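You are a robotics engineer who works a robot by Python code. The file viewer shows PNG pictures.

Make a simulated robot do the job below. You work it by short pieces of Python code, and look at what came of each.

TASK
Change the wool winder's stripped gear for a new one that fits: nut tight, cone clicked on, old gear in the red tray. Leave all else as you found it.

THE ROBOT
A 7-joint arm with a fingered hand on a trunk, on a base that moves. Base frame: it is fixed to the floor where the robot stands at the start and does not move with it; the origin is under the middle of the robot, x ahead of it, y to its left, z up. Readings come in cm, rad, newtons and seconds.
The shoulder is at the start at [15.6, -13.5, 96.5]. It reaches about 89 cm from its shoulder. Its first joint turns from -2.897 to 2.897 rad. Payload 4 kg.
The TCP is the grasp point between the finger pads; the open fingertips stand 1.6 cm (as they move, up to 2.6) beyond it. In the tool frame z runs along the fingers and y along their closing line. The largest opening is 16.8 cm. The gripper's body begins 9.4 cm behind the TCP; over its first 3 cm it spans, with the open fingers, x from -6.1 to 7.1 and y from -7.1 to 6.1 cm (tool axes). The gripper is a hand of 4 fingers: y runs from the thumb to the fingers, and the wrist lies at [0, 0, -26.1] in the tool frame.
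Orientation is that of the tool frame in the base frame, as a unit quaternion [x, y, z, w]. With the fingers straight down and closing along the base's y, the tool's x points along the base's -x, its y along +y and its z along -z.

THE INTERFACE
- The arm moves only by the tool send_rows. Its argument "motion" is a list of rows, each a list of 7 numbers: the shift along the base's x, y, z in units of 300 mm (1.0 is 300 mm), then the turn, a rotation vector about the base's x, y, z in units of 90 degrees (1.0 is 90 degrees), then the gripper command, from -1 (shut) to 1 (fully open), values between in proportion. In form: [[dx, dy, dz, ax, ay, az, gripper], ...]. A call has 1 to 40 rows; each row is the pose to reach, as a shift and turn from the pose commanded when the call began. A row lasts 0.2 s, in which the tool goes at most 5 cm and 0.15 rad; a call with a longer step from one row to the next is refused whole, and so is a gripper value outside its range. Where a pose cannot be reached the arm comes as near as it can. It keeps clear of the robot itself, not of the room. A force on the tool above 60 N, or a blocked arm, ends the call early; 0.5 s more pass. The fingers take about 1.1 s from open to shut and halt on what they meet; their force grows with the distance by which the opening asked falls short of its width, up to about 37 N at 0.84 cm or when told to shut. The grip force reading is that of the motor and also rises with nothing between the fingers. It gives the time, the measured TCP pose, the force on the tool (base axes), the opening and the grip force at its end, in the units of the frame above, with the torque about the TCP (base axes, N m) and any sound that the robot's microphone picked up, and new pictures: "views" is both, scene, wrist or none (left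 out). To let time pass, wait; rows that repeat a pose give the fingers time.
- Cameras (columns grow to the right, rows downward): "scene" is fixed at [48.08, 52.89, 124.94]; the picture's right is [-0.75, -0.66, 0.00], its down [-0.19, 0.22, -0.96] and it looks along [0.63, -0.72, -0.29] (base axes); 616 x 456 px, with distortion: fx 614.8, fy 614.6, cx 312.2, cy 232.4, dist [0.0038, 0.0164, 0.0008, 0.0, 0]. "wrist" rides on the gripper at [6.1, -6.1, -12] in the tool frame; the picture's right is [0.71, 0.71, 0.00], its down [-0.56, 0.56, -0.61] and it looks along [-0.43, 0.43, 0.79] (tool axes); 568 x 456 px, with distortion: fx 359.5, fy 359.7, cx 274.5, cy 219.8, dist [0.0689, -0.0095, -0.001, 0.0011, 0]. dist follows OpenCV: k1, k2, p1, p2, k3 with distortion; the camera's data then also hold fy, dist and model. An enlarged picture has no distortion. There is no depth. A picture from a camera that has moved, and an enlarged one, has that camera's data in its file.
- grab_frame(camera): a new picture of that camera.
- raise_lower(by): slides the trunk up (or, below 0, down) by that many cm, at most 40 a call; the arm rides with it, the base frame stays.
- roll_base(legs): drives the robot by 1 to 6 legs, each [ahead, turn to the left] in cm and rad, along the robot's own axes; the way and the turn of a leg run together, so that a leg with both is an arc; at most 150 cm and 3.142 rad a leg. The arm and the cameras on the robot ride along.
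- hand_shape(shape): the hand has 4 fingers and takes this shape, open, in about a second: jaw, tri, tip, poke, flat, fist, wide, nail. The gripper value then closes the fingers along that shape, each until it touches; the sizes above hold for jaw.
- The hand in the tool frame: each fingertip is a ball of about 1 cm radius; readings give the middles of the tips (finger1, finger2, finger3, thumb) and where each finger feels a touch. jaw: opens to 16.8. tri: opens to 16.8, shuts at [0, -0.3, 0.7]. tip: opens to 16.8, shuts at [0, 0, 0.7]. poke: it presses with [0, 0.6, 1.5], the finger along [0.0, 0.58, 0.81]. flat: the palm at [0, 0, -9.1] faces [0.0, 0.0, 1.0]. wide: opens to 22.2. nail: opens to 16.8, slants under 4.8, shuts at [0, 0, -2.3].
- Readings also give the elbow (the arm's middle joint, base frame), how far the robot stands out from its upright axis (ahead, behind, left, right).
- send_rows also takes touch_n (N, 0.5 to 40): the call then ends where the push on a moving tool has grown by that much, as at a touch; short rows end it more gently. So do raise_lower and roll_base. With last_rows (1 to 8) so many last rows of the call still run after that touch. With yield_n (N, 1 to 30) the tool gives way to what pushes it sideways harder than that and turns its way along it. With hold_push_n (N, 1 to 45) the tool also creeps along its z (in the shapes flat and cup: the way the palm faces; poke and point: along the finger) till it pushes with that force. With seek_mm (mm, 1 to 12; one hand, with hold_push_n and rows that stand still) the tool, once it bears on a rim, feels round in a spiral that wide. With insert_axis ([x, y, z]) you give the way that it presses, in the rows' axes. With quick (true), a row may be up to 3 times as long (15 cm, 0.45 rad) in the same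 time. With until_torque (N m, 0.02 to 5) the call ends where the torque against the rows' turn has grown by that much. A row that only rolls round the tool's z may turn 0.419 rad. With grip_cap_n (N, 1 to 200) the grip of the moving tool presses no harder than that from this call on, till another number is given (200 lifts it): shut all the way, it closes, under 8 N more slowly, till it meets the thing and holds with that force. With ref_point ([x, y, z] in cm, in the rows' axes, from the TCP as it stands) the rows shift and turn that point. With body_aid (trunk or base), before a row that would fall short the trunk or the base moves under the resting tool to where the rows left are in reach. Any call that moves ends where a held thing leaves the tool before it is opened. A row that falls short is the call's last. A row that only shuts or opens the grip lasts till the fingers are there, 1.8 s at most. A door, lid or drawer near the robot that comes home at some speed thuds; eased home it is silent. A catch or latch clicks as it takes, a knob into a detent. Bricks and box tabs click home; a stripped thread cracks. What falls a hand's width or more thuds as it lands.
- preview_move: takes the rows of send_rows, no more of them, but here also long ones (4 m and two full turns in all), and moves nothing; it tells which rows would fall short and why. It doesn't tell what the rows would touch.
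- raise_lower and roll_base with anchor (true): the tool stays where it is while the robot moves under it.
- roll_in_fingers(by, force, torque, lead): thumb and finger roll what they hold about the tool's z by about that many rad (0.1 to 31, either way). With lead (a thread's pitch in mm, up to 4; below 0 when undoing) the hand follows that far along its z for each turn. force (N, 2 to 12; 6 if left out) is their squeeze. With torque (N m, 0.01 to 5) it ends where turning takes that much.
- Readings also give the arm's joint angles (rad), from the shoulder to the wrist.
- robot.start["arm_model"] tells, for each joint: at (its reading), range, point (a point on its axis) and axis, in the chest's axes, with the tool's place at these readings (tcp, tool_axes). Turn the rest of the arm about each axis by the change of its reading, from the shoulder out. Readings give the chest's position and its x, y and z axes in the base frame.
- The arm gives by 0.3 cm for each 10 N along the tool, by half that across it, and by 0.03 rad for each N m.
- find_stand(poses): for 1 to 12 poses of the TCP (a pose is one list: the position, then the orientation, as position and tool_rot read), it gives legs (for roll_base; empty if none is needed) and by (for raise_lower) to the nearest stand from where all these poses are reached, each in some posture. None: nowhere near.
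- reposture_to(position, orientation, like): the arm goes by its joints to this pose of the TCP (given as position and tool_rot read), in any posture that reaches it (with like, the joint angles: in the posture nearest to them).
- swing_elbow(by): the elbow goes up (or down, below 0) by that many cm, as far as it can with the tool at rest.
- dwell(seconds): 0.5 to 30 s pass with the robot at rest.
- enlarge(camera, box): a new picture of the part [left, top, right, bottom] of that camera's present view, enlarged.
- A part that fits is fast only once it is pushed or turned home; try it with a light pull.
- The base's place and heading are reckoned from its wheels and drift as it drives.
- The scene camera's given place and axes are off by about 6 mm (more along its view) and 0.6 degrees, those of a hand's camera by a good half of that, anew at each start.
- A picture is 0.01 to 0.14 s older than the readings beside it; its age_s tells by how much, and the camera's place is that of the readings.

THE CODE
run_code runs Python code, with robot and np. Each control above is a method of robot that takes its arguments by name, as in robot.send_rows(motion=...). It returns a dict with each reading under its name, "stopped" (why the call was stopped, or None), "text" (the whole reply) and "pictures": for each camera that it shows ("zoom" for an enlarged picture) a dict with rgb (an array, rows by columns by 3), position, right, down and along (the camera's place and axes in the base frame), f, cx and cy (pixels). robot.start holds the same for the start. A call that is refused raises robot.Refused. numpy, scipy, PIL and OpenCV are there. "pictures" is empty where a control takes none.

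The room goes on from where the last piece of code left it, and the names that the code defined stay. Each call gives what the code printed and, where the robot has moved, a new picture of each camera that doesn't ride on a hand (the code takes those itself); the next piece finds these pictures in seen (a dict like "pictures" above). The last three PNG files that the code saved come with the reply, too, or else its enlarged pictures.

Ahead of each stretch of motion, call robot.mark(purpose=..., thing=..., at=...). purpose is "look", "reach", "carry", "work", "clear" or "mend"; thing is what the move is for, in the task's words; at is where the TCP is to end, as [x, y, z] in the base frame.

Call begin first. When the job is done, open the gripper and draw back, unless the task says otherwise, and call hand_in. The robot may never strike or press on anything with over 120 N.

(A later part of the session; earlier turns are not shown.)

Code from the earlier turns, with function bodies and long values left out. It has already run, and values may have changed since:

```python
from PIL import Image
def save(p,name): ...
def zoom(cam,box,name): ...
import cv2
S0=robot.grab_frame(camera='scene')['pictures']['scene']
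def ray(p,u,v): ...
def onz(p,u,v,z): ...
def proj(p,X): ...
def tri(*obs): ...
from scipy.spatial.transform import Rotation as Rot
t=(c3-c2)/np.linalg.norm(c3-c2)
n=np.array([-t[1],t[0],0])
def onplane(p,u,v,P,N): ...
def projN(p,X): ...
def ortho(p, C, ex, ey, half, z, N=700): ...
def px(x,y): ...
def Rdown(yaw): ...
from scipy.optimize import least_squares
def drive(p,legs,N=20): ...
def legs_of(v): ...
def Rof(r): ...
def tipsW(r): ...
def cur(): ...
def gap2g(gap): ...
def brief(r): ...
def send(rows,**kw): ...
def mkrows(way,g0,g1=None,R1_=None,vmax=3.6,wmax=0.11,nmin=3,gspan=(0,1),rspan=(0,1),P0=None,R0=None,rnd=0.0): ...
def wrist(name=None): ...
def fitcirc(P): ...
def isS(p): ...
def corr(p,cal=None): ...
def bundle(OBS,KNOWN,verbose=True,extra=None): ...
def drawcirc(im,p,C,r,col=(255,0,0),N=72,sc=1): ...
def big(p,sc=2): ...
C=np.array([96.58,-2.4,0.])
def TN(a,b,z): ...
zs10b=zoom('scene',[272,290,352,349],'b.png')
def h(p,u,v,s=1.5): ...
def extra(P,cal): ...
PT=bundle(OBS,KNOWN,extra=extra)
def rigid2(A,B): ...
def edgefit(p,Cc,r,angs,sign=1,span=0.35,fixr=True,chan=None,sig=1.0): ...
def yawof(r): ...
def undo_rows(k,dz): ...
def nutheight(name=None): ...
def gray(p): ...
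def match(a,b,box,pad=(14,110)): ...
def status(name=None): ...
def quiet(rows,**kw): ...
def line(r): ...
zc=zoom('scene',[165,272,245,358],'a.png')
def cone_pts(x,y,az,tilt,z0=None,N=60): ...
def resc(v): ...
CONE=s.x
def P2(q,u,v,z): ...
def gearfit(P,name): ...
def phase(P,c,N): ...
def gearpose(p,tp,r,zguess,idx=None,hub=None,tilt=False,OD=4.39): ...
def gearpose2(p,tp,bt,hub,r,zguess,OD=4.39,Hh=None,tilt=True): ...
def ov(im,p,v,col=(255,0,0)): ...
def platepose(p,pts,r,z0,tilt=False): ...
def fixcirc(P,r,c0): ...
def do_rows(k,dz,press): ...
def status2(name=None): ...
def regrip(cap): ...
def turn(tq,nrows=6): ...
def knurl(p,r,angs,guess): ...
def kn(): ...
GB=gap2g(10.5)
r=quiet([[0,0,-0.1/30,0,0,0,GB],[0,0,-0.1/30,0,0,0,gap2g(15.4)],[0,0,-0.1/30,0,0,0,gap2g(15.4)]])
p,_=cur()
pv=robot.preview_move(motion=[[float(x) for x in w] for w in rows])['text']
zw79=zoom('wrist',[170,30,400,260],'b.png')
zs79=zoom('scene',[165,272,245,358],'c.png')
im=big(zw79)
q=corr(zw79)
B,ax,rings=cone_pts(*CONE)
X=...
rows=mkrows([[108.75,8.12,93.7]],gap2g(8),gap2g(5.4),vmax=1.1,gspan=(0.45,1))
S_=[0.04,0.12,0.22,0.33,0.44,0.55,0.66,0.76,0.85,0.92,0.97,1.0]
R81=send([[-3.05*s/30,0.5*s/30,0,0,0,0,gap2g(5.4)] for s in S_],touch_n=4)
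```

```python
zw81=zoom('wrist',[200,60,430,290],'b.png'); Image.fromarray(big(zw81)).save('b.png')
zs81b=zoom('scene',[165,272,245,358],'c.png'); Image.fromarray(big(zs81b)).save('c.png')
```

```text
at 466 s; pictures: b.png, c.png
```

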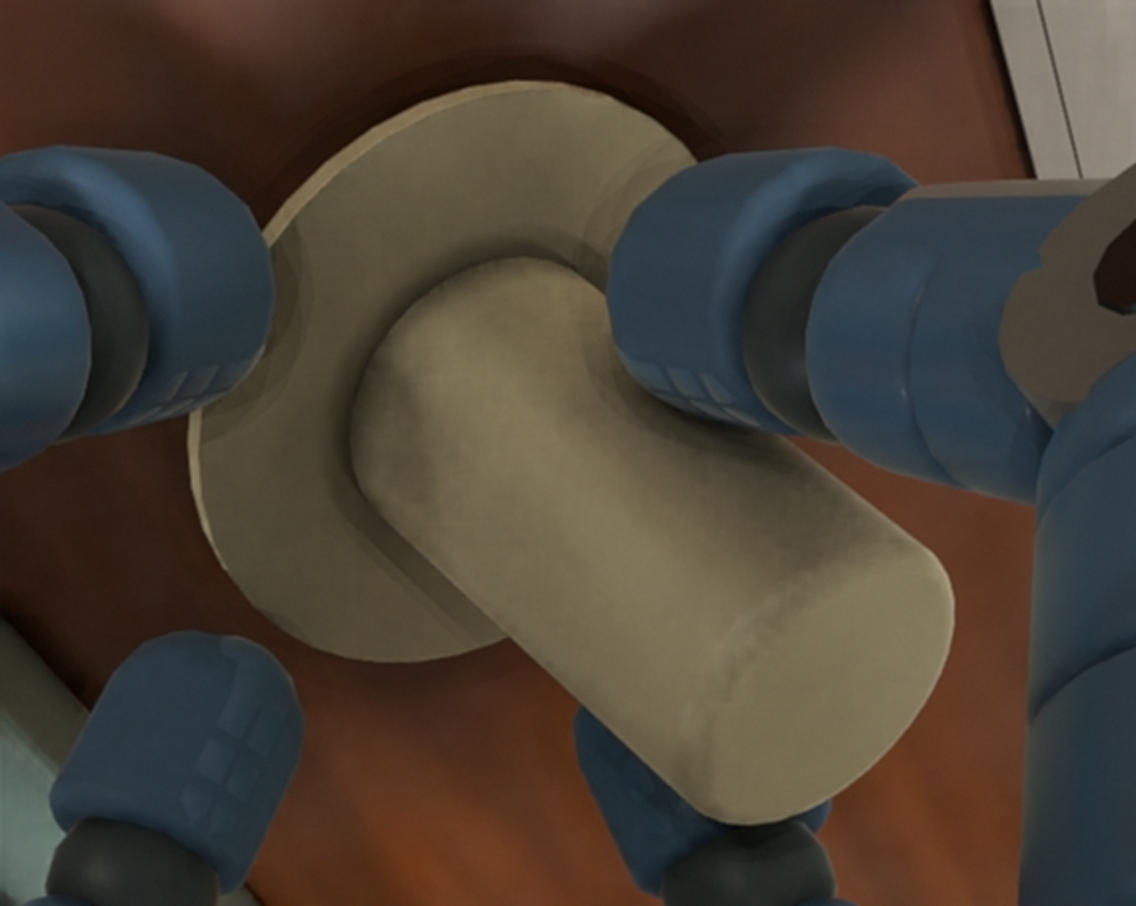

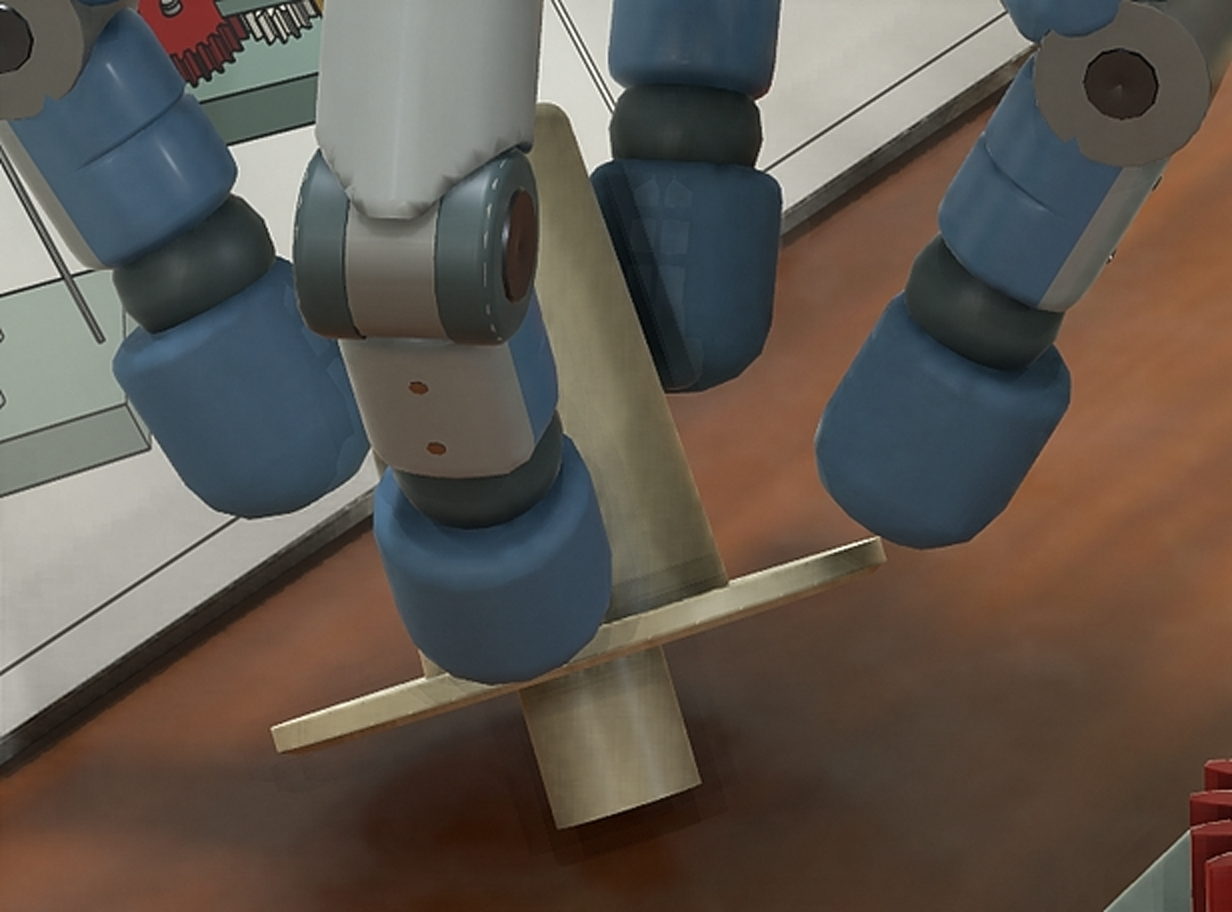

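```python
def ringdist(q,X,uv):
    u,w=projN(q,X); P=np.c_[u*2+.5,w*2+.5]; A=P; Bv=np.roll(P,-1,0)-P
    o=[]
    for x in uv:
        s=np.clip(((x-A)*Bv).sum(1)/(Bv**2).sum(1),0,1); o.append(np.linalg.norm(A+s[:,None]*Bv-x,axis=1).min())
    return o
def conefit(wp,fl,top,sp=None,spts=(),v0=None):
    qw=corr(wp)
    def res(v):
        B,ax,rg=cone_pts(*v[:4],z0=v[4],N=120)
        o=ringdist(qw,rg[2],np.array(fl))+ringdist(qw,B+8.2*ax+(rg[4]-B-8.15*ax)*1.57/1.6,np.array(top))
        if sp is not None:
            for hh,uv in spts: o+=list(0.4*(proj(corr(sp),B+hh*ax)*2+.5-uv))
        return o
    s=least_squares(res,v0,x_scale=[1,1,.2,.2,1],diff_step=None); v=s.x; B,ax,_=cone_pts(*v[:4],z0=v[4])
    print('B',B,'az %.1f tilt %.1f'%tuple(np.degrees(v[2:4])),'low edge z %.2f'%(v[4]-0.9*np.sin(v[3])),'rms %.2f'%np.sqrt(np.mean(s.fun**2))); return v,B,ax
v,B,ax=conefit(zw81,[(520,84),(430,112),(345,170),(610,98),(690,153),(203,440),(206,510),(255,607),(330,654),(400,662),(480,647)],[(954,610),(935,685),(880,760),(810,812),(750,825),(945,570)],zs81b,[(0,(631,805)),(1.875,(580,645))],[105.8,8.6,-0.1,0.48,88.3])
T=tipsW(R81); print(T); Ax=B+ax*(T[:,2].mean()-B[2])/ax[2]; print('axis at tip level',Ax,Ax-T.mean(0)); print([round(float(np.linalg.norm(np.cross(x-B,ax))),2) for x in T],[round(float((x-B)@ax),2) for x in T])
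```

```text
B [105.65   8.66  88.53] az -7.9 tilt 27.4 low edge z 88.12 rms 2.33
[[108.63  10.72  93.24]
 [108.     5.65  93.31]
 [102.76   6.34  93.24]
 [103.46  11.58  93.16]]
axis at tip level [108.07   8.32  93.24] [ 2.36 -0.25  0.  ]
[2.46, 2.67, 5.18, 5.12] [5.41, 5.5, 3.0, 2.93]
at 466 s; pictures: none, as the robot has not moved
```

```python
d_=np.array([np.cos(np.radians(-8)),np.sin(np.radians(-8))])
R82=send([[2.5*s*d_[0]/30,2.5*s*d_[1]/30,-0.1*s/30,0,0,0,gap2g(5.45)] for s in (0.1,0.3,0.55,0.8,1.0)]+[[2.5*d_[0]/30,2.5*d_[1]/30,-0.1/30,0,0,0,gap2g(4.3)]],grip_cap_n=1)
W82=wrist('a.png')
zw82=zoom('wrist',[160,60,390,290],'b.png')
zs82=zoom('scene',[165,272,245,358],'c.png')
```

```text
{'stopped': None, 'time_s': 468.3, 'position': [108.29, 8.25, 93.73], 'tool_rot': [0.949, 0.316, 0.003, -0.001], 'wrist_force': [0.7, -0.4, 0.0], 'ft_torque': [-0.01, -0.01, 0.04], 'finger_gap': 4.45, 'finger_force': 0.1}
   fingertips: [[3.13, -0.02, 0.66], [0.1, 3.32, 0.81], [-3.12, 0.0, 0.56], [0.03, -3.11, 0.72]] | touch: [[2.4, 0.25, 0.6], [0.24, 2.48, 0.52], -, -] | joint angles: [0.487, -1.134, 1.031, 0.536, 1.047, 1.578, 0.862] | joints allow a turn about the tool's z of: [2.443, -5.934]
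at 468 s; pictures: scene, a.png, b.png, c.png
```

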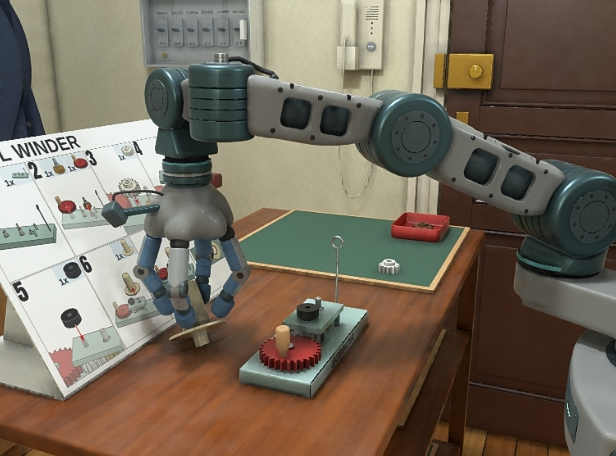

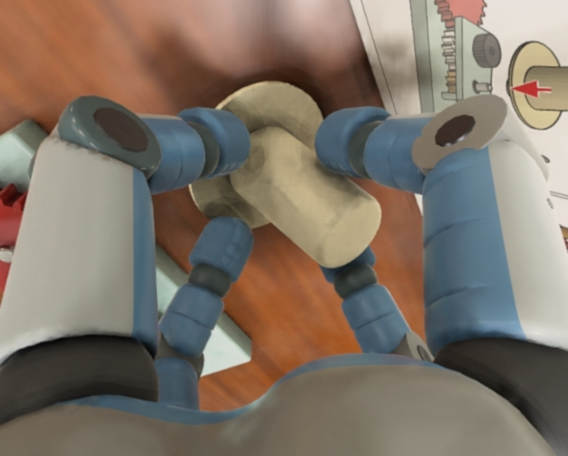

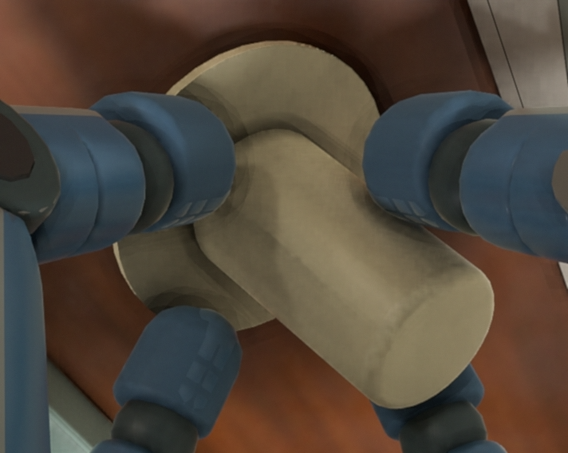

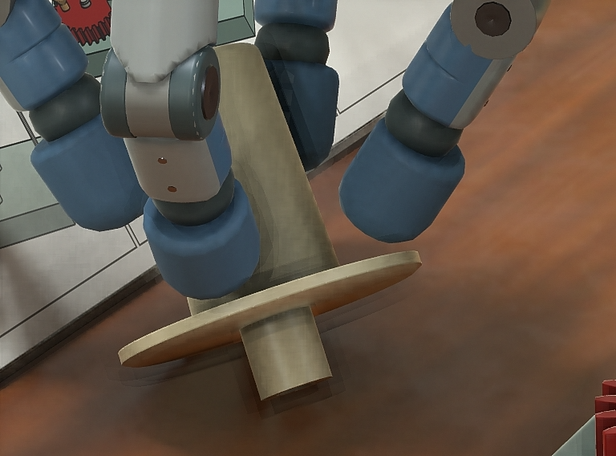

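```python
dbl=lambda L:[(2*a+.5,2*b+.5) for a,b in L]
v,B,ax=conefit(zw82,dbl([(270,42),(215,58),(180,85),(325,53),(365,85),(118,245),(125,280),(145,307),(245,329),(272,320)]),dbl([(493,305),(486,340),(460,378),(425,402),(395,408),(488,282)]),zs82,[(0,(594,778)),(1.875,(540,617))],[106.7,8.5,-0.14,0.54,88.4])
T=tipsW(R82); Ax=B+ax*(T[:,2].mean()-B[2])/ax[2]; print('axis at tip level',Ax,Ax-T.mean(0)); print([round(float(np.linalg.norm(np.cross(x-B,ax))),2) for x in T])
dd=np.array([np.cos(v[2]),np.sin(v[2])]); Bup=B[:2]+dd*0.9*(np.cos(v[3])-1); print('upright centre',Bup,'hand to go',Bup-T.mean(0)[:2])
```

```text
B [106.47   8.69  88.77] az -9.1 tilt 32.1 low edge z 88.29 rms 4.10
axis at tip level [109.12   8.26  93.04] [0.77 0.02 0.  ]
[2.4, 2.78, 3.52, 3.27]
upright centre [106.33   8.71] hand to go [-2.02  0.47]
at 468 s; pictures: none, as the robot has not moved
```

```python
S_=[0.04,0.12,0.22,0.33,0.44,0.55,0.66,0.76,0.85,0.92,0.97,1.0]
R83=send([[-2.75*s/30,0.5*s/30,0,0,0,0,gap2g(4.3)] for s in S_],touch_n=4)
W83=wrist('a.png')
zw83=zoom('wrist',[160,60,390,290],'b.png'); Image.fromarray(big(zw83)).save('b.png')
zs83=zoom('scene',[165,272,245,358],'c.png')
```

```text
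{'stopped': None, 'time_s': 471.2, 'position': [105.41, 8.78, 93.69], 'tool_rot': [0.949, 0.316, 0.003, -0.001], 'wrist_force': [0.1, -0.3, 0.2], 'ft_torque': [0.01, -0.03, 0.0], 'finger_gap': 4.35, 'finger_force': 0.1}
   fingertips: [[3.13, -0.02, 0.66], [0.02, 3.15, 0.71], [-3.05, 0.09, 0.63], [0.03, -3.11, 0.72]] | touch: [[2.34, 0.25, 0.51], [0.34, 2.36, 0.49], -, -] | joint angles: [0.555, -1.271, 1.035, 0.534, 1.124, 1.578, 0.853] | joints allow a turn about the tool's z of: [2.443, -6.109]
at 471 s; pictures: scene, a.png, b.png, c.png
```

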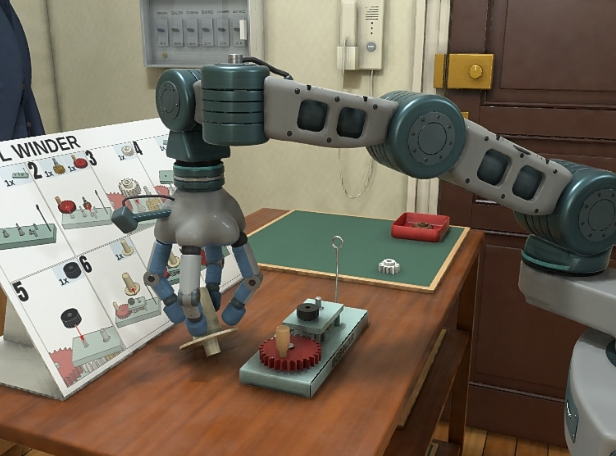

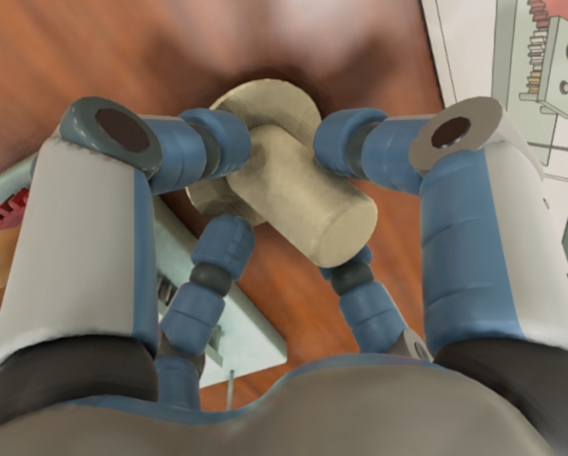

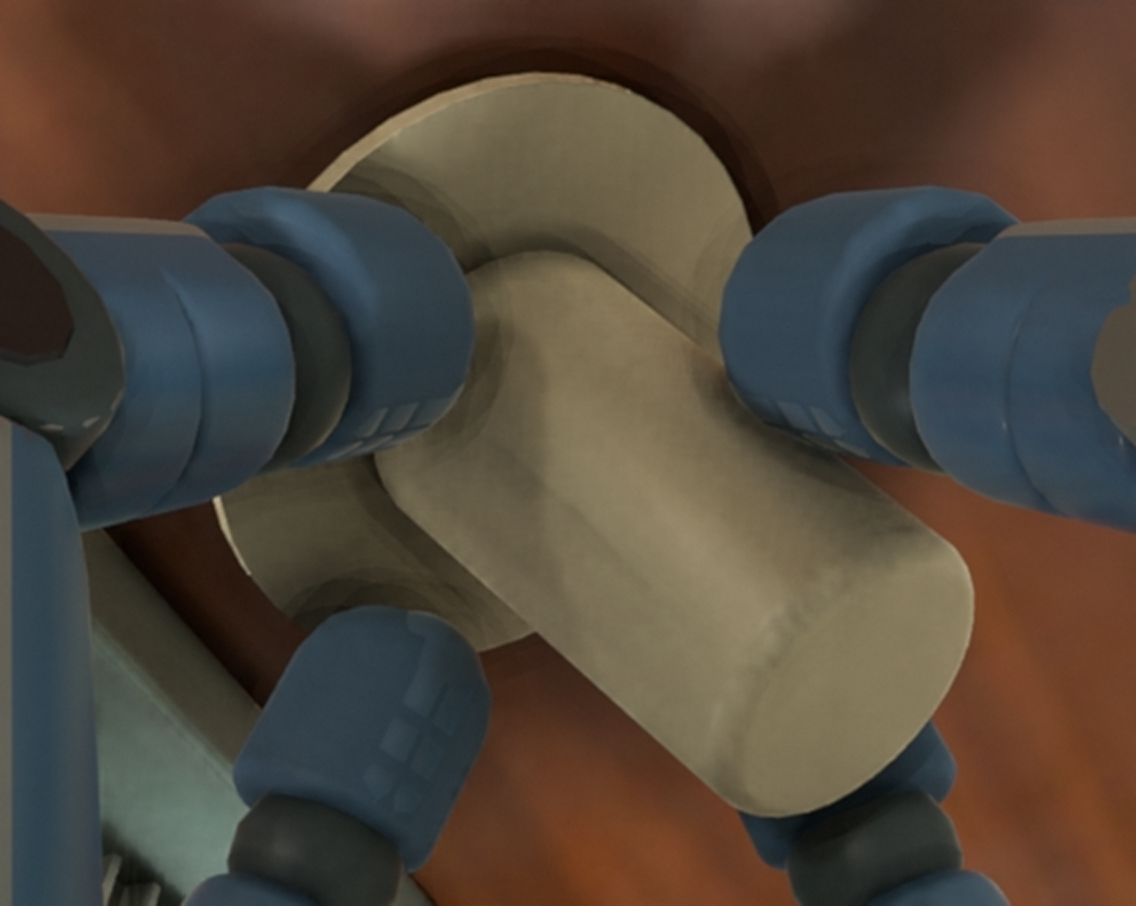

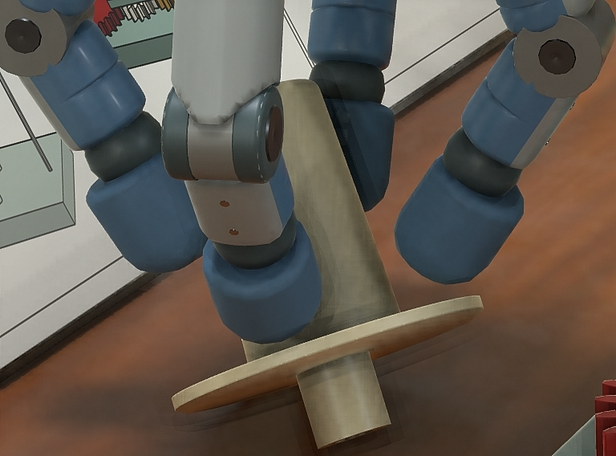

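```python
v,B,ax=conefit(zw83,[(540,76),(440,103),(350,168),(630,92),(720,170),(222,505),(250,570),(290,615),(490,650),(530,636)],[(973,610),(957,680),(905,755),(835,805),(775,815),(962,560)],zs83,[(0,(707,873)),(1.875,(655,708))],[103.7,9.1,-0.14,0.54,88.4])
T=tipsW(R83); dd=np.array([np.cos(v[2]),np.sin(v[2])]); Bup=B[:2]+dd*0.9*(np.cos(v[3])-1); go=Bup-T.mean(0)[:2]; print('upright centre',Bup,'hand to go',go)
print('tips over flange',[round(float((x-B)@ax-2.0),2) for x in T])
rows=[[0,0,-z/30,0,0,0,gap2g(4.7)] for z in (0.2,0.45,0.7)]
a0,a1=np.radians(15),np.radians(46)
for s in np.linspace(0.1,1,10):
    a=a0+(a1-a0)*s; f=(np.sin(a)-np.sin(a0))/(np.sin(a1)-np.sin(a0)); zz=0.7+1.2*(np.cos(a0)-np.cos(a))/(np.cos(a0)-np.cos(a1))
    rows.append([go[0]*f/30,go[1]*f/30,-zz/30,0,0,0,gap2g(4.7)])
robot.mark(purpose='mend',thing='cone',at=[Bup[0],Bup[1],91.8])
if 1.2<np.linalg.norm(go)<2.6:
    R84=send(rows,touch_n=5)
    W84=wrist('a.png')
    zw84=zoom('wrist',[160,60,390,290],'b.png'); Image.fromarray(big(zw84)).save('b.png')
    zs84=zoom('scene',[170,278,260,364],'c.png')
```

```text
B [103.48   9.33  88.59] az -10.6 tilt 32.2 low edge z 88.11 rms 3.12
upright centre [103.34   9.36] hand to go [-2.11  0.58]
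tips over flange [3.96, 4.03, 1.77, 1.57]
{'stopped': None, 'time_s': 474.4, 'position': [103.2, 9.47, 92.03], 'tool_rot': [0.949, 0.316, 0.003, -0.001], 'wrist_force': [0.3, 1.0, 2.3], 'ft_torque': [0.02, -0.01, 0.04], 'finger_gap': 4.77, 'finger_force': 0.1}
   fingertips: [[3.3, 0.06, 0.58], [-0.04, 3.2, 0.57], [-3.28, 0.02, 0.66], [-0.02, -3.33, 0.64]] | touch: [[3.51, 0.55, 1.75], [0.47, 3.34, 1.75], [-3.39, 0.18, 1.91], [0.51, -3.42, 1.83]] | joint angles: [0.621, -1.391, 1.103, 0.464, 1.19, 1.576, 0.841] | joints allow a turn about the tool's z of: [2.269, -6.109]
at 474 s; pictures: scene, a.png, b.png, c.png
```

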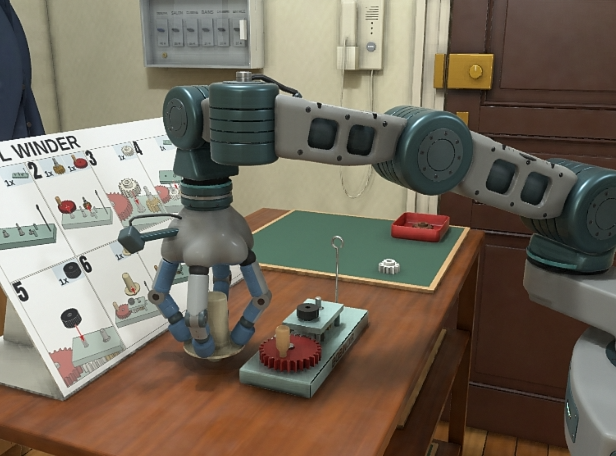

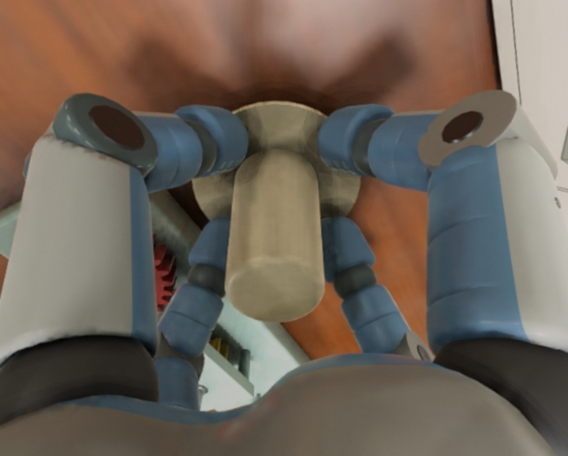

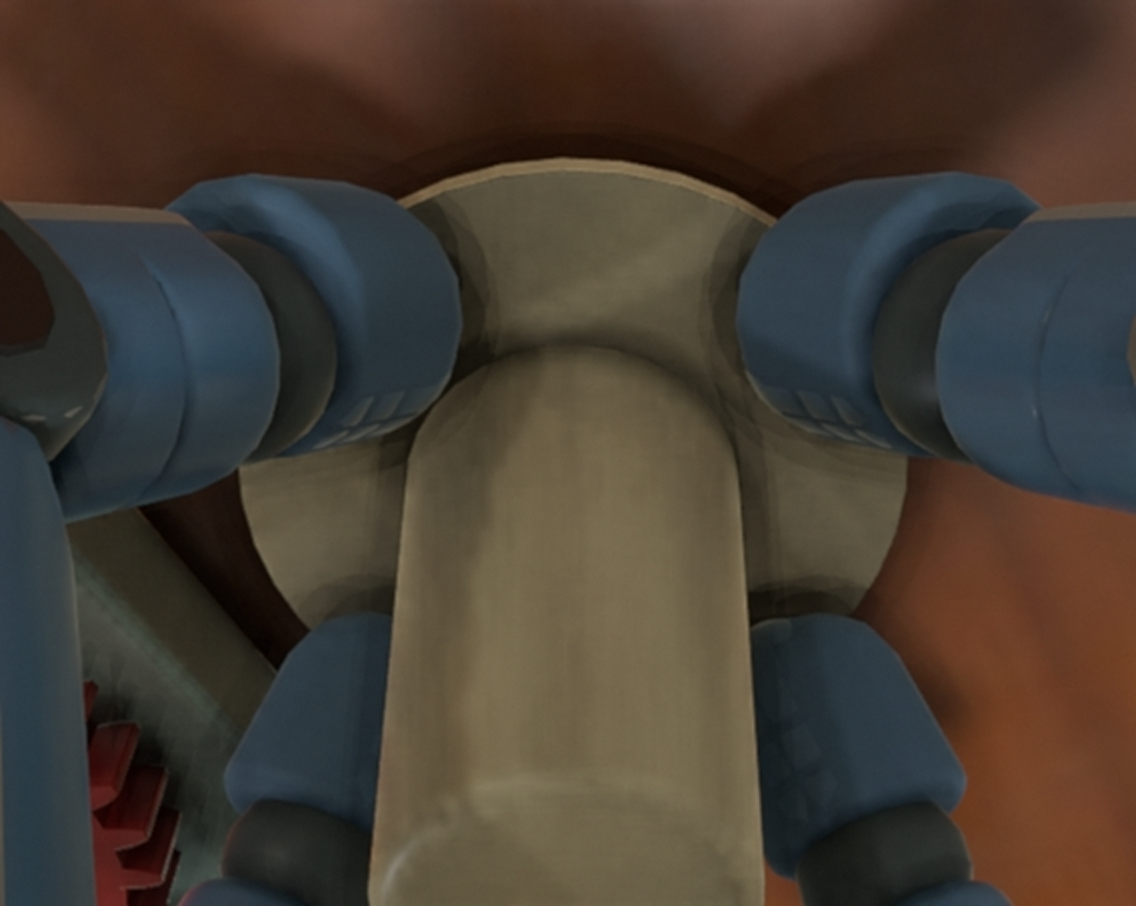

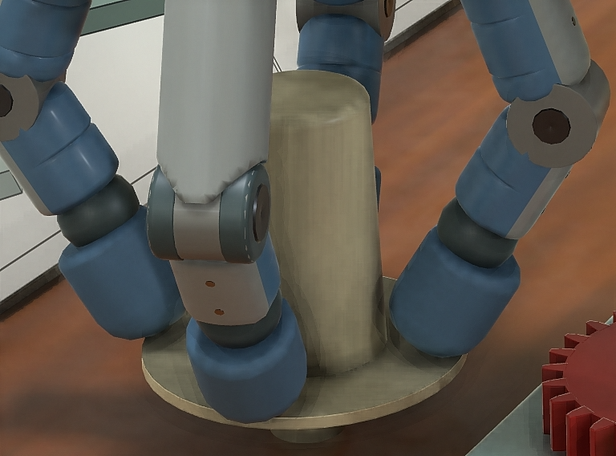

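```python
q=corr(zw84); zf=R84['position'][2]-1.85
cc=fitcirc([P2(q,u,w,zf) for u,w in [(570,168),(470,183),(680,186),(240,480),(255,555),(300,622),(906,480),(893,555),(858,612)]]); print(cc,tipsW(R84).mean(0))
d=cc[0]-tipsW(R84).mean(0)[:2]; print(d)
R85=send([[0,0,0.35/30,0,0,0,gap2g(4.7)],[d[0]*0.8/30,d[1]*0.8/30,0.6/30,0,0,0,gap2g(4.7)],[d[0]*0.8/30,d[1]*0.8/30,0.6/30,0,0,0,gap2g(4.7)],[d[0]*0.8/30,d[1]*0.8/30,0.6/30,0,0,0,-1]],grip_cap_n=25)
W85=wrist('a.png')
zs85=zoom('scene',[170,278,260,364],'c.png')
```

```text
(array([103.1 ,   9.27]), np.float64(3.8026975564128036), np.float64(0.023609534096976876)) [103.19   9.48  91.42]
[-0.09 -0.21]
{'stopped': None, 'time_s': 476.3, 'position': [103.32, 9.25, 92.4], 'tool_rot': [0.949, 0.316, 0.003, -0.001], 'wrist_force': [-0.4, 0.1, 0.3], 'ft_torque': [-0.04, 0.01, 0.0], 'finger_gap': 3.23, 'finger_force': 17.6}
   mean force: [0.09, 0.05, 0.48] | fingertips: [[2.53, 0.02, 0.6], [-0.03, 2.51, 0.73], [-2.61, -0.02, 0.66], [0.02, -2.59, 0.58]] | touch: [[1.66, 0.02, 0.7], [0.02, 1.83, 0.67], [-1.86, -0.01, 0.84], [0.01, -1.84, 0.68]] | joint angles: [0.616, -1.384, 1.082, 0.487, 1.187, 1.578, 0.841] | joints allow a turn about the tool's z of: [2.269, -6.109]
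at 476 s; pictures: scene, a.png, c.png
```

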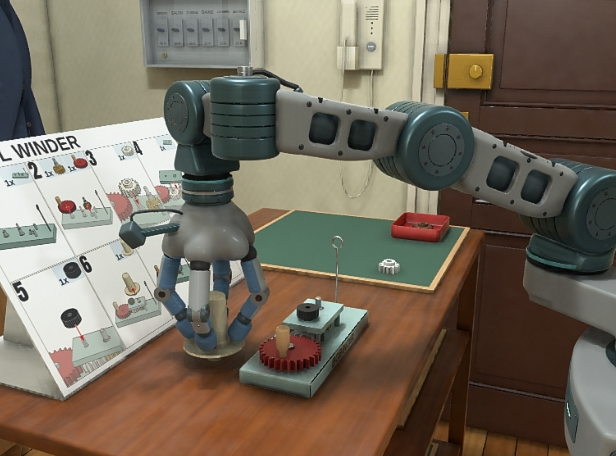

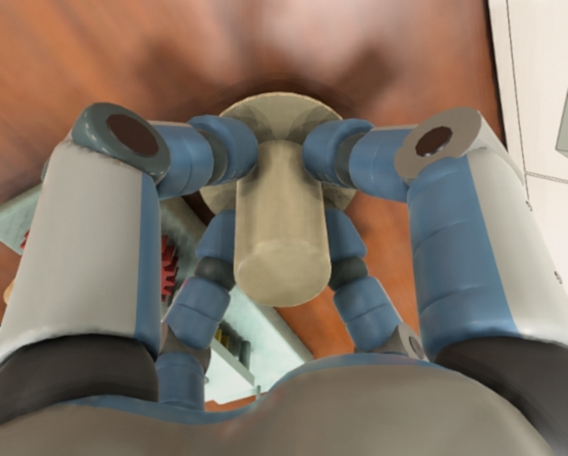

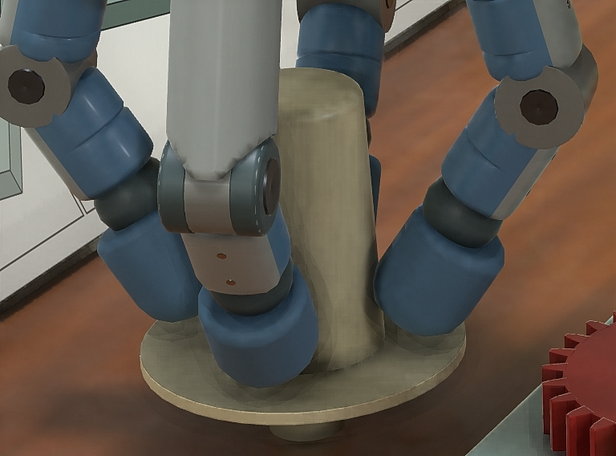

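```python
zsp=zoom('scene',[272,290,352,349],'x.png'); m=match(zs10b,zsp,(310,50,380,110),pad=(40,40)); print(m)
q=corr(zsp); SP0=P2(corr(zs10b),686,127,94.35); SP=onz(q,686/2-.25+m[0],127/2-.25+m[1],94.35); print(SP0,SP)
SPW=np.array([96.56,-2.39,94.35])+SP-SP0; print(SPW)
robot.mark(purpose='carry',thing='cone',at=[SPW[0],SPW[1],97.5])
p,_=cur()
rows=mkrows([[p[0],p[1],101.2],[SPW[0],SPW[1],101.2],[SPW[0],SPW[1],99.8]],-1,R1_=Rdown(-10),vmax=2.4,rnd=2.0,rspan=(0.25,0.95))
pv=robot.preview_move(motion=[[float(x) for x in w] for w in rows])['text']; print(len(rows),pv); assert 'every row' in pv
R86=send(rows)
W86=wrist('a.png')
zw86=zoom('wrist',[170,20,400,320],'b.png'); Image.fromarray(big(zw86)).save('b.png')
zs86=zoom('scene',[277,262,357,321],'c.png'); Image.fromarray(big(zs86)).save('c.png')
```

```text
(np.float64(13.009513981640339), np.float64(-6.385879993438721), 0.856697142124176)
[96.53 -2.41 94.35] [96.55 -2.77 94.35]
[96.58 -2.75 94.35]
13 every row is in reach
fingertips at the last pose, as now bent (base frame): [[96.9, -0.4, 99.1], [99.0, -3.2, 99.1], [96.1, -5.3, 99.1], [94.1, -2.3, 99.2]]
{'stopped': None, 'time_s': 479.6, 'position': [96.48, -2.69, 99.93], 'tool_rot': [0.766, 0.643, -0.002, -0.001], 'wrist_force': [-0.1, 0.1, 0.0], 'ft_torque': [0.0, 0.0, 0.0], 'finger_gap': 3.22, 'finger_force': 24.9}
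   fingertips: [[2.36, -0.04, 0.66], [-0.04, 2.41, 0.6], [-2.52, 0.02, 0.73], [0.0, -2.38, 0.63]] | touch: [[1.7, -0.04, 0.62], [0.03, 1.84, 0.66], [-1.88, 0.04, 0.66], [-0.01, -1.79, 0.57]] | joint angles: [1.239, -1.977, 0.75, 0.824, 1.007, 1.583, 0.237] | joints allow a turn about the tool's z of: [3.142, -5.411]
at 480 s; pictures: scene, a.png, b.png, c.png
```

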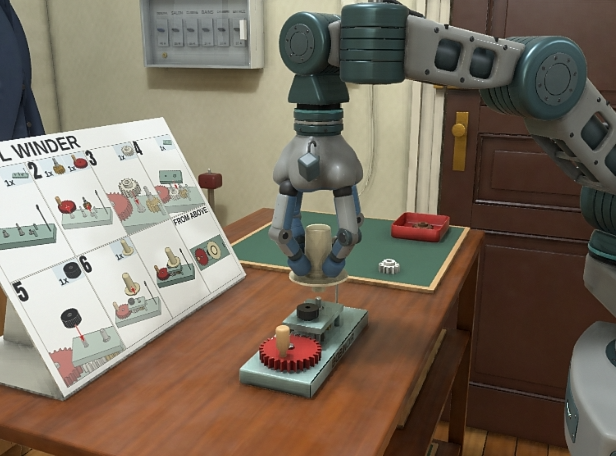

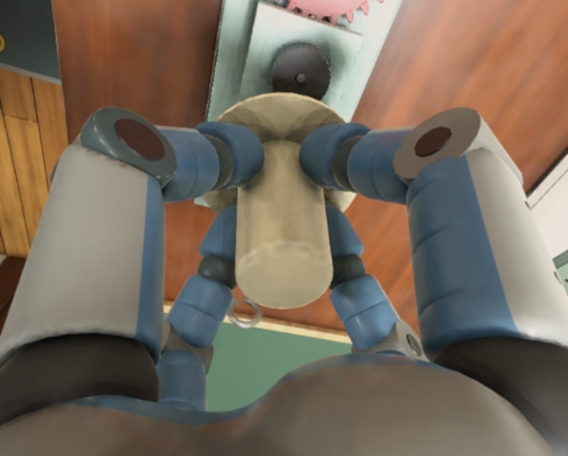

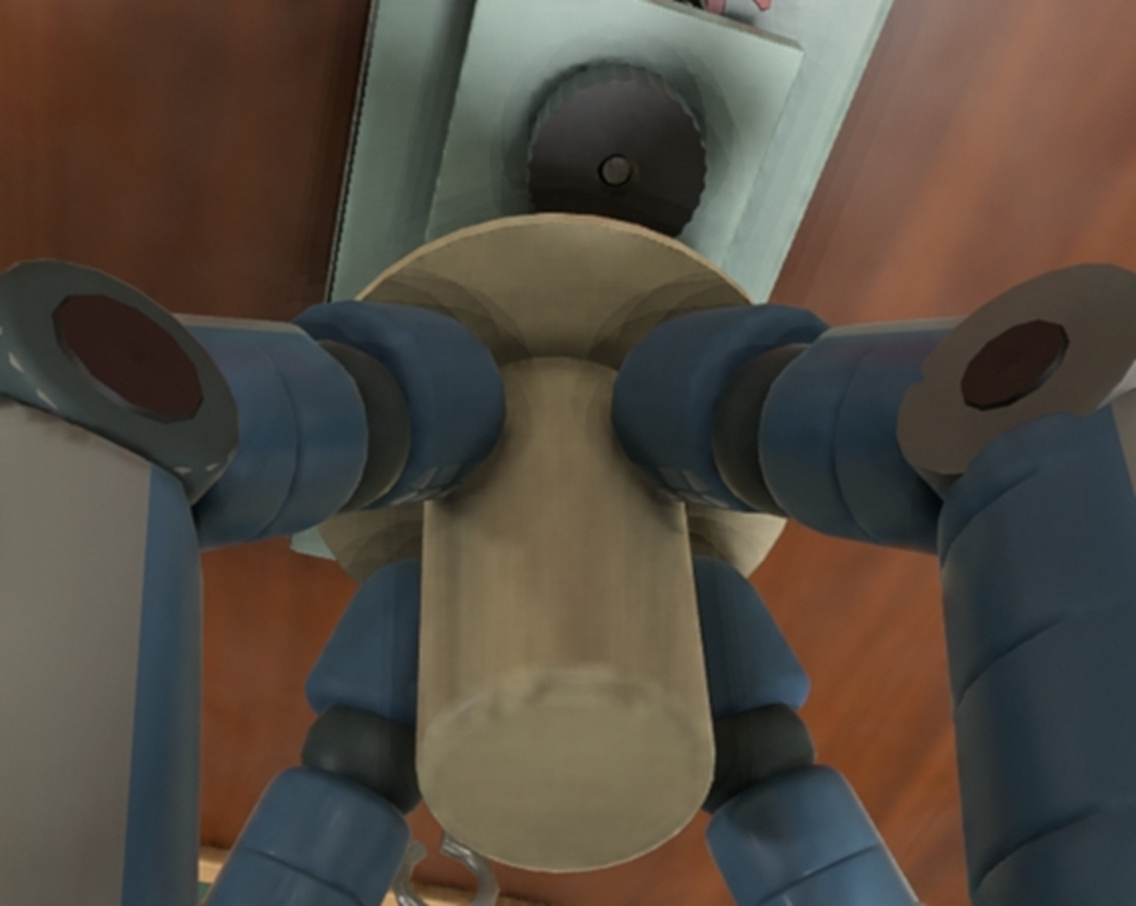

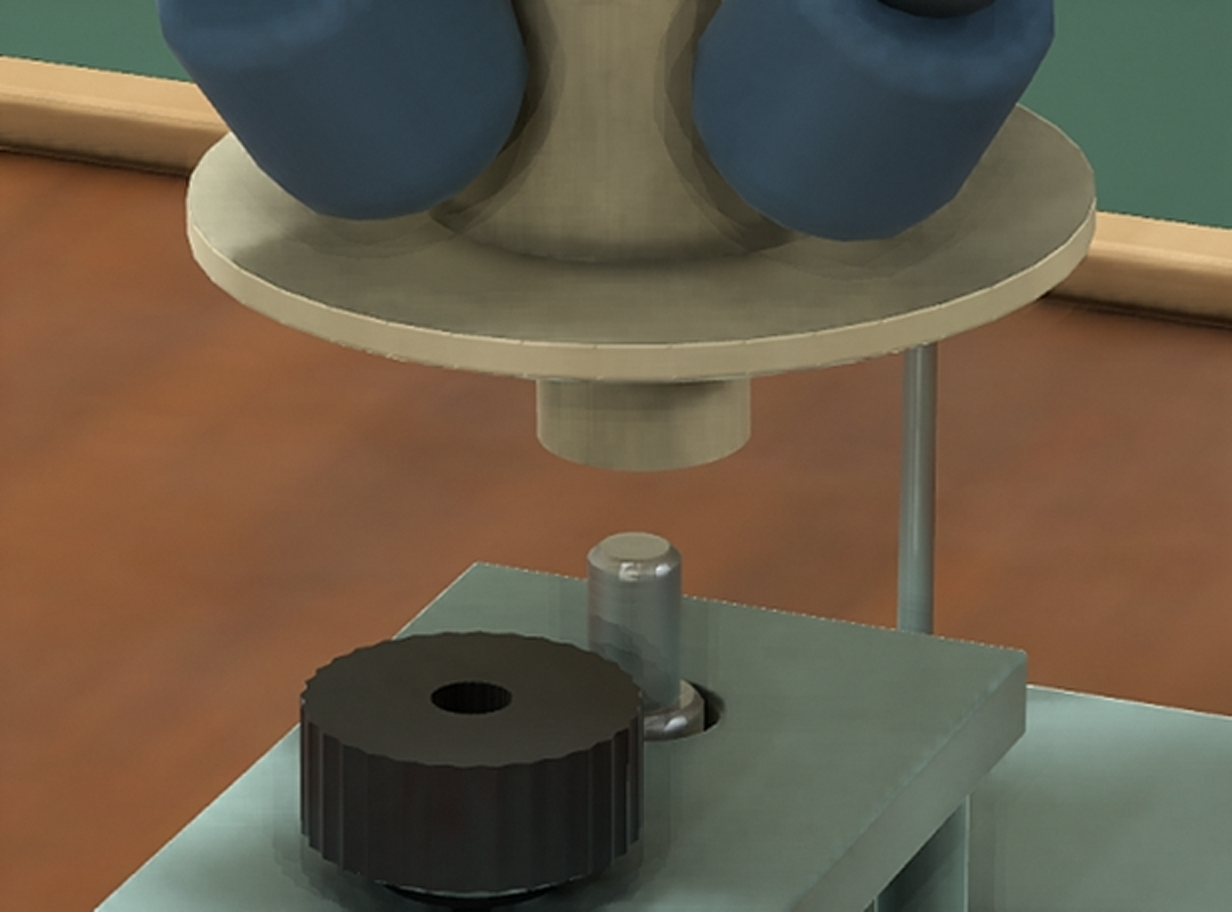

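```python
def conerel(zw_,zs_,studuv,fl,top,sfl,sstem,spin_uv,nut_uv,r,dzs=(-0.1,0,0.1)):
    qw=corr(zw_); qs=corr(zs_); spS=P2(qs,*spin_uv,94.35); ntS=P2(qs,*nut_uv,94.36)
    def ring(B,Rt,hh,rr):
        a=np.linspace(0,2*np.pi,120,endpoint=False); return B+Rt.apply(np.c_[rr*np.cos(a),rr*np.sin(a),0*a+hh])
    azw=np.radians(-70.3); e=3.5*np.array([np.cos(azw),np.sin(azw),0])
    out=[]
    for dzw in dzs:
        spW=P2(qw,*studuv,94.12+dzw)+e; spW[2]=94.35+dzw
        def res(v):
            Rt=Rot.from_rotvec([v[3],v[4],0])
            o=ringdist(qw,ring(spW+v[:3],Rt,v[5],3.79),np.array(fl))+ringdist(qw,ring(spW+v[:3],Rt,v[5]+6.1+v[6],1.57+v[7]),np.array(top))
            o+=ringdist(qs,ring(spS+v[:3],Rt,v[5],3.79),np.array(sfl))+ringdist(qs,ring(spS+v[:3],Rt,0,0.885),np.array(sstem))
            return o+[v[6]*10,v[7]*30]
        s=least_squares(res,[0,0,1,0,0,2.05,0,0],x_scale=[1,1,1,.1,.1,1,1,1]); v=s.x
        print('dzw',dzw,'stem-spindle',v[:3],'tilt',np.degrees(v[3:5]),v[5:],'rms %.2f'%np.sqrt(np.mean(s.fun**2)),'stem-tcp',spW+v[:3]-r['position']); out.append(v)
    print('axis az',np.degrees(np.arctan2(*(spS-ntS)[1::-1])),np.linalg.norm((spS-ntS)[:2]))
    return out
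o=conerel(zw86,zs86,(616,170),[(560,218),(470,231),(400,270),(650,231),(720,270),(322,528),(345,568),(783,527),(762,563)],[(417,765),(430,812),(480,853),(565,871),(650,853),(702,810),(715,765)],
 [(188,195),(215,145),(230,262),(330,312),(470,336),(640,343),(800,334),(950,306),(1050,258),(1096,195),(1060,130)],[(537,432),(560,456),(600,467),(644,470),(690,467),(728,455),(751,432)],(635,545),(471,697),R86)
```

```text
dzw -0.1 stem-spindle [-0.06 -0.05  1.01] tilt [-0.25  0.83] [2.18 0.24 0.03] rms 1.93 stem-tcp [ 0.04  0.01 -4.67]
dzw 0 stem-spindle [-0.07 -0.04  1.02] tilt [-0.13  0.95] [2.17 0.17 0.02] rms 1.64 stem-tcp [ 0.01  0.04 -4.56]
dzw 0.1 stem-spindle [-0.08 -0.02  1.02] tilt [-0.02  1.09] [2.16 0.1  0.02] rms 1.58 stem-tcp [-0.02  0.07 -4.46]
axis az -70.81917116777969 3.5421003069639174
at 480 s; pictures: none, as the robot has not moved
```

```python
robot.mark(purpose='work',thing='cone',at=[96.55,-2.7,97.4])
R87=send([[0.02/30,0.03/30,-z/30,0,-0.7/90,0,-1] for z in (0.25,0.55,0.8,0.95,1.1,1.25,1.4,1.6,1.8,1.95,2.1,2.25,2.4,2.55)],touch_n=4)
zw87=zoom('wrist',[170,20,400,320],'b.png'); Image.fromarray(big(zw87)).save('b.png')
zs87=zoom('scene',[277,272,357,331],'c.png'); Image.fromarray(big(zs87)).save('c.png')
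```

```text
{'stopped': "stopped in row 14: the force on the tool changed by as much as was asked; the commanded pose now lies on the row's line, as far along as the tool got", 'time_s': 483.1, 'position': [96.55, -2.73, 97.41], 'tool_rot': [0.765, 0.644, 0.004, 0.004], 'wrist_force': [-1.4, -1.7, -1.1], 'ft_torque': [0.01, 0.04, 0.01], 'finger_gap': 3.26, 'finger_force': 25.0}
   fingertips: [[2.36, -0.04, 0.66], [-0.04, 2.41, 0.6], [-2.52, 0.02, 0.73], [0.0, -2.38, 0.63]] | touch: [[1.65, -0.01, 0.59], [0.03, 1.84, 0.59], [-1.92, 0.08, 0.64], [-0.03, -1.8, 0.69]] | joint angles: [1.344, -2.073, 0.855, 0.721, 1.033, 1.569, 0.204] | joints allow a turn about the tool's z of: [3.142, -4.014] | heard: snap | stopped in row 14: the force on the tool changed by as much as was asked; the commanded pose now lies on the row's line, as far along as the tool got
at 483 s; pictures: scene, b.png, c.png
```

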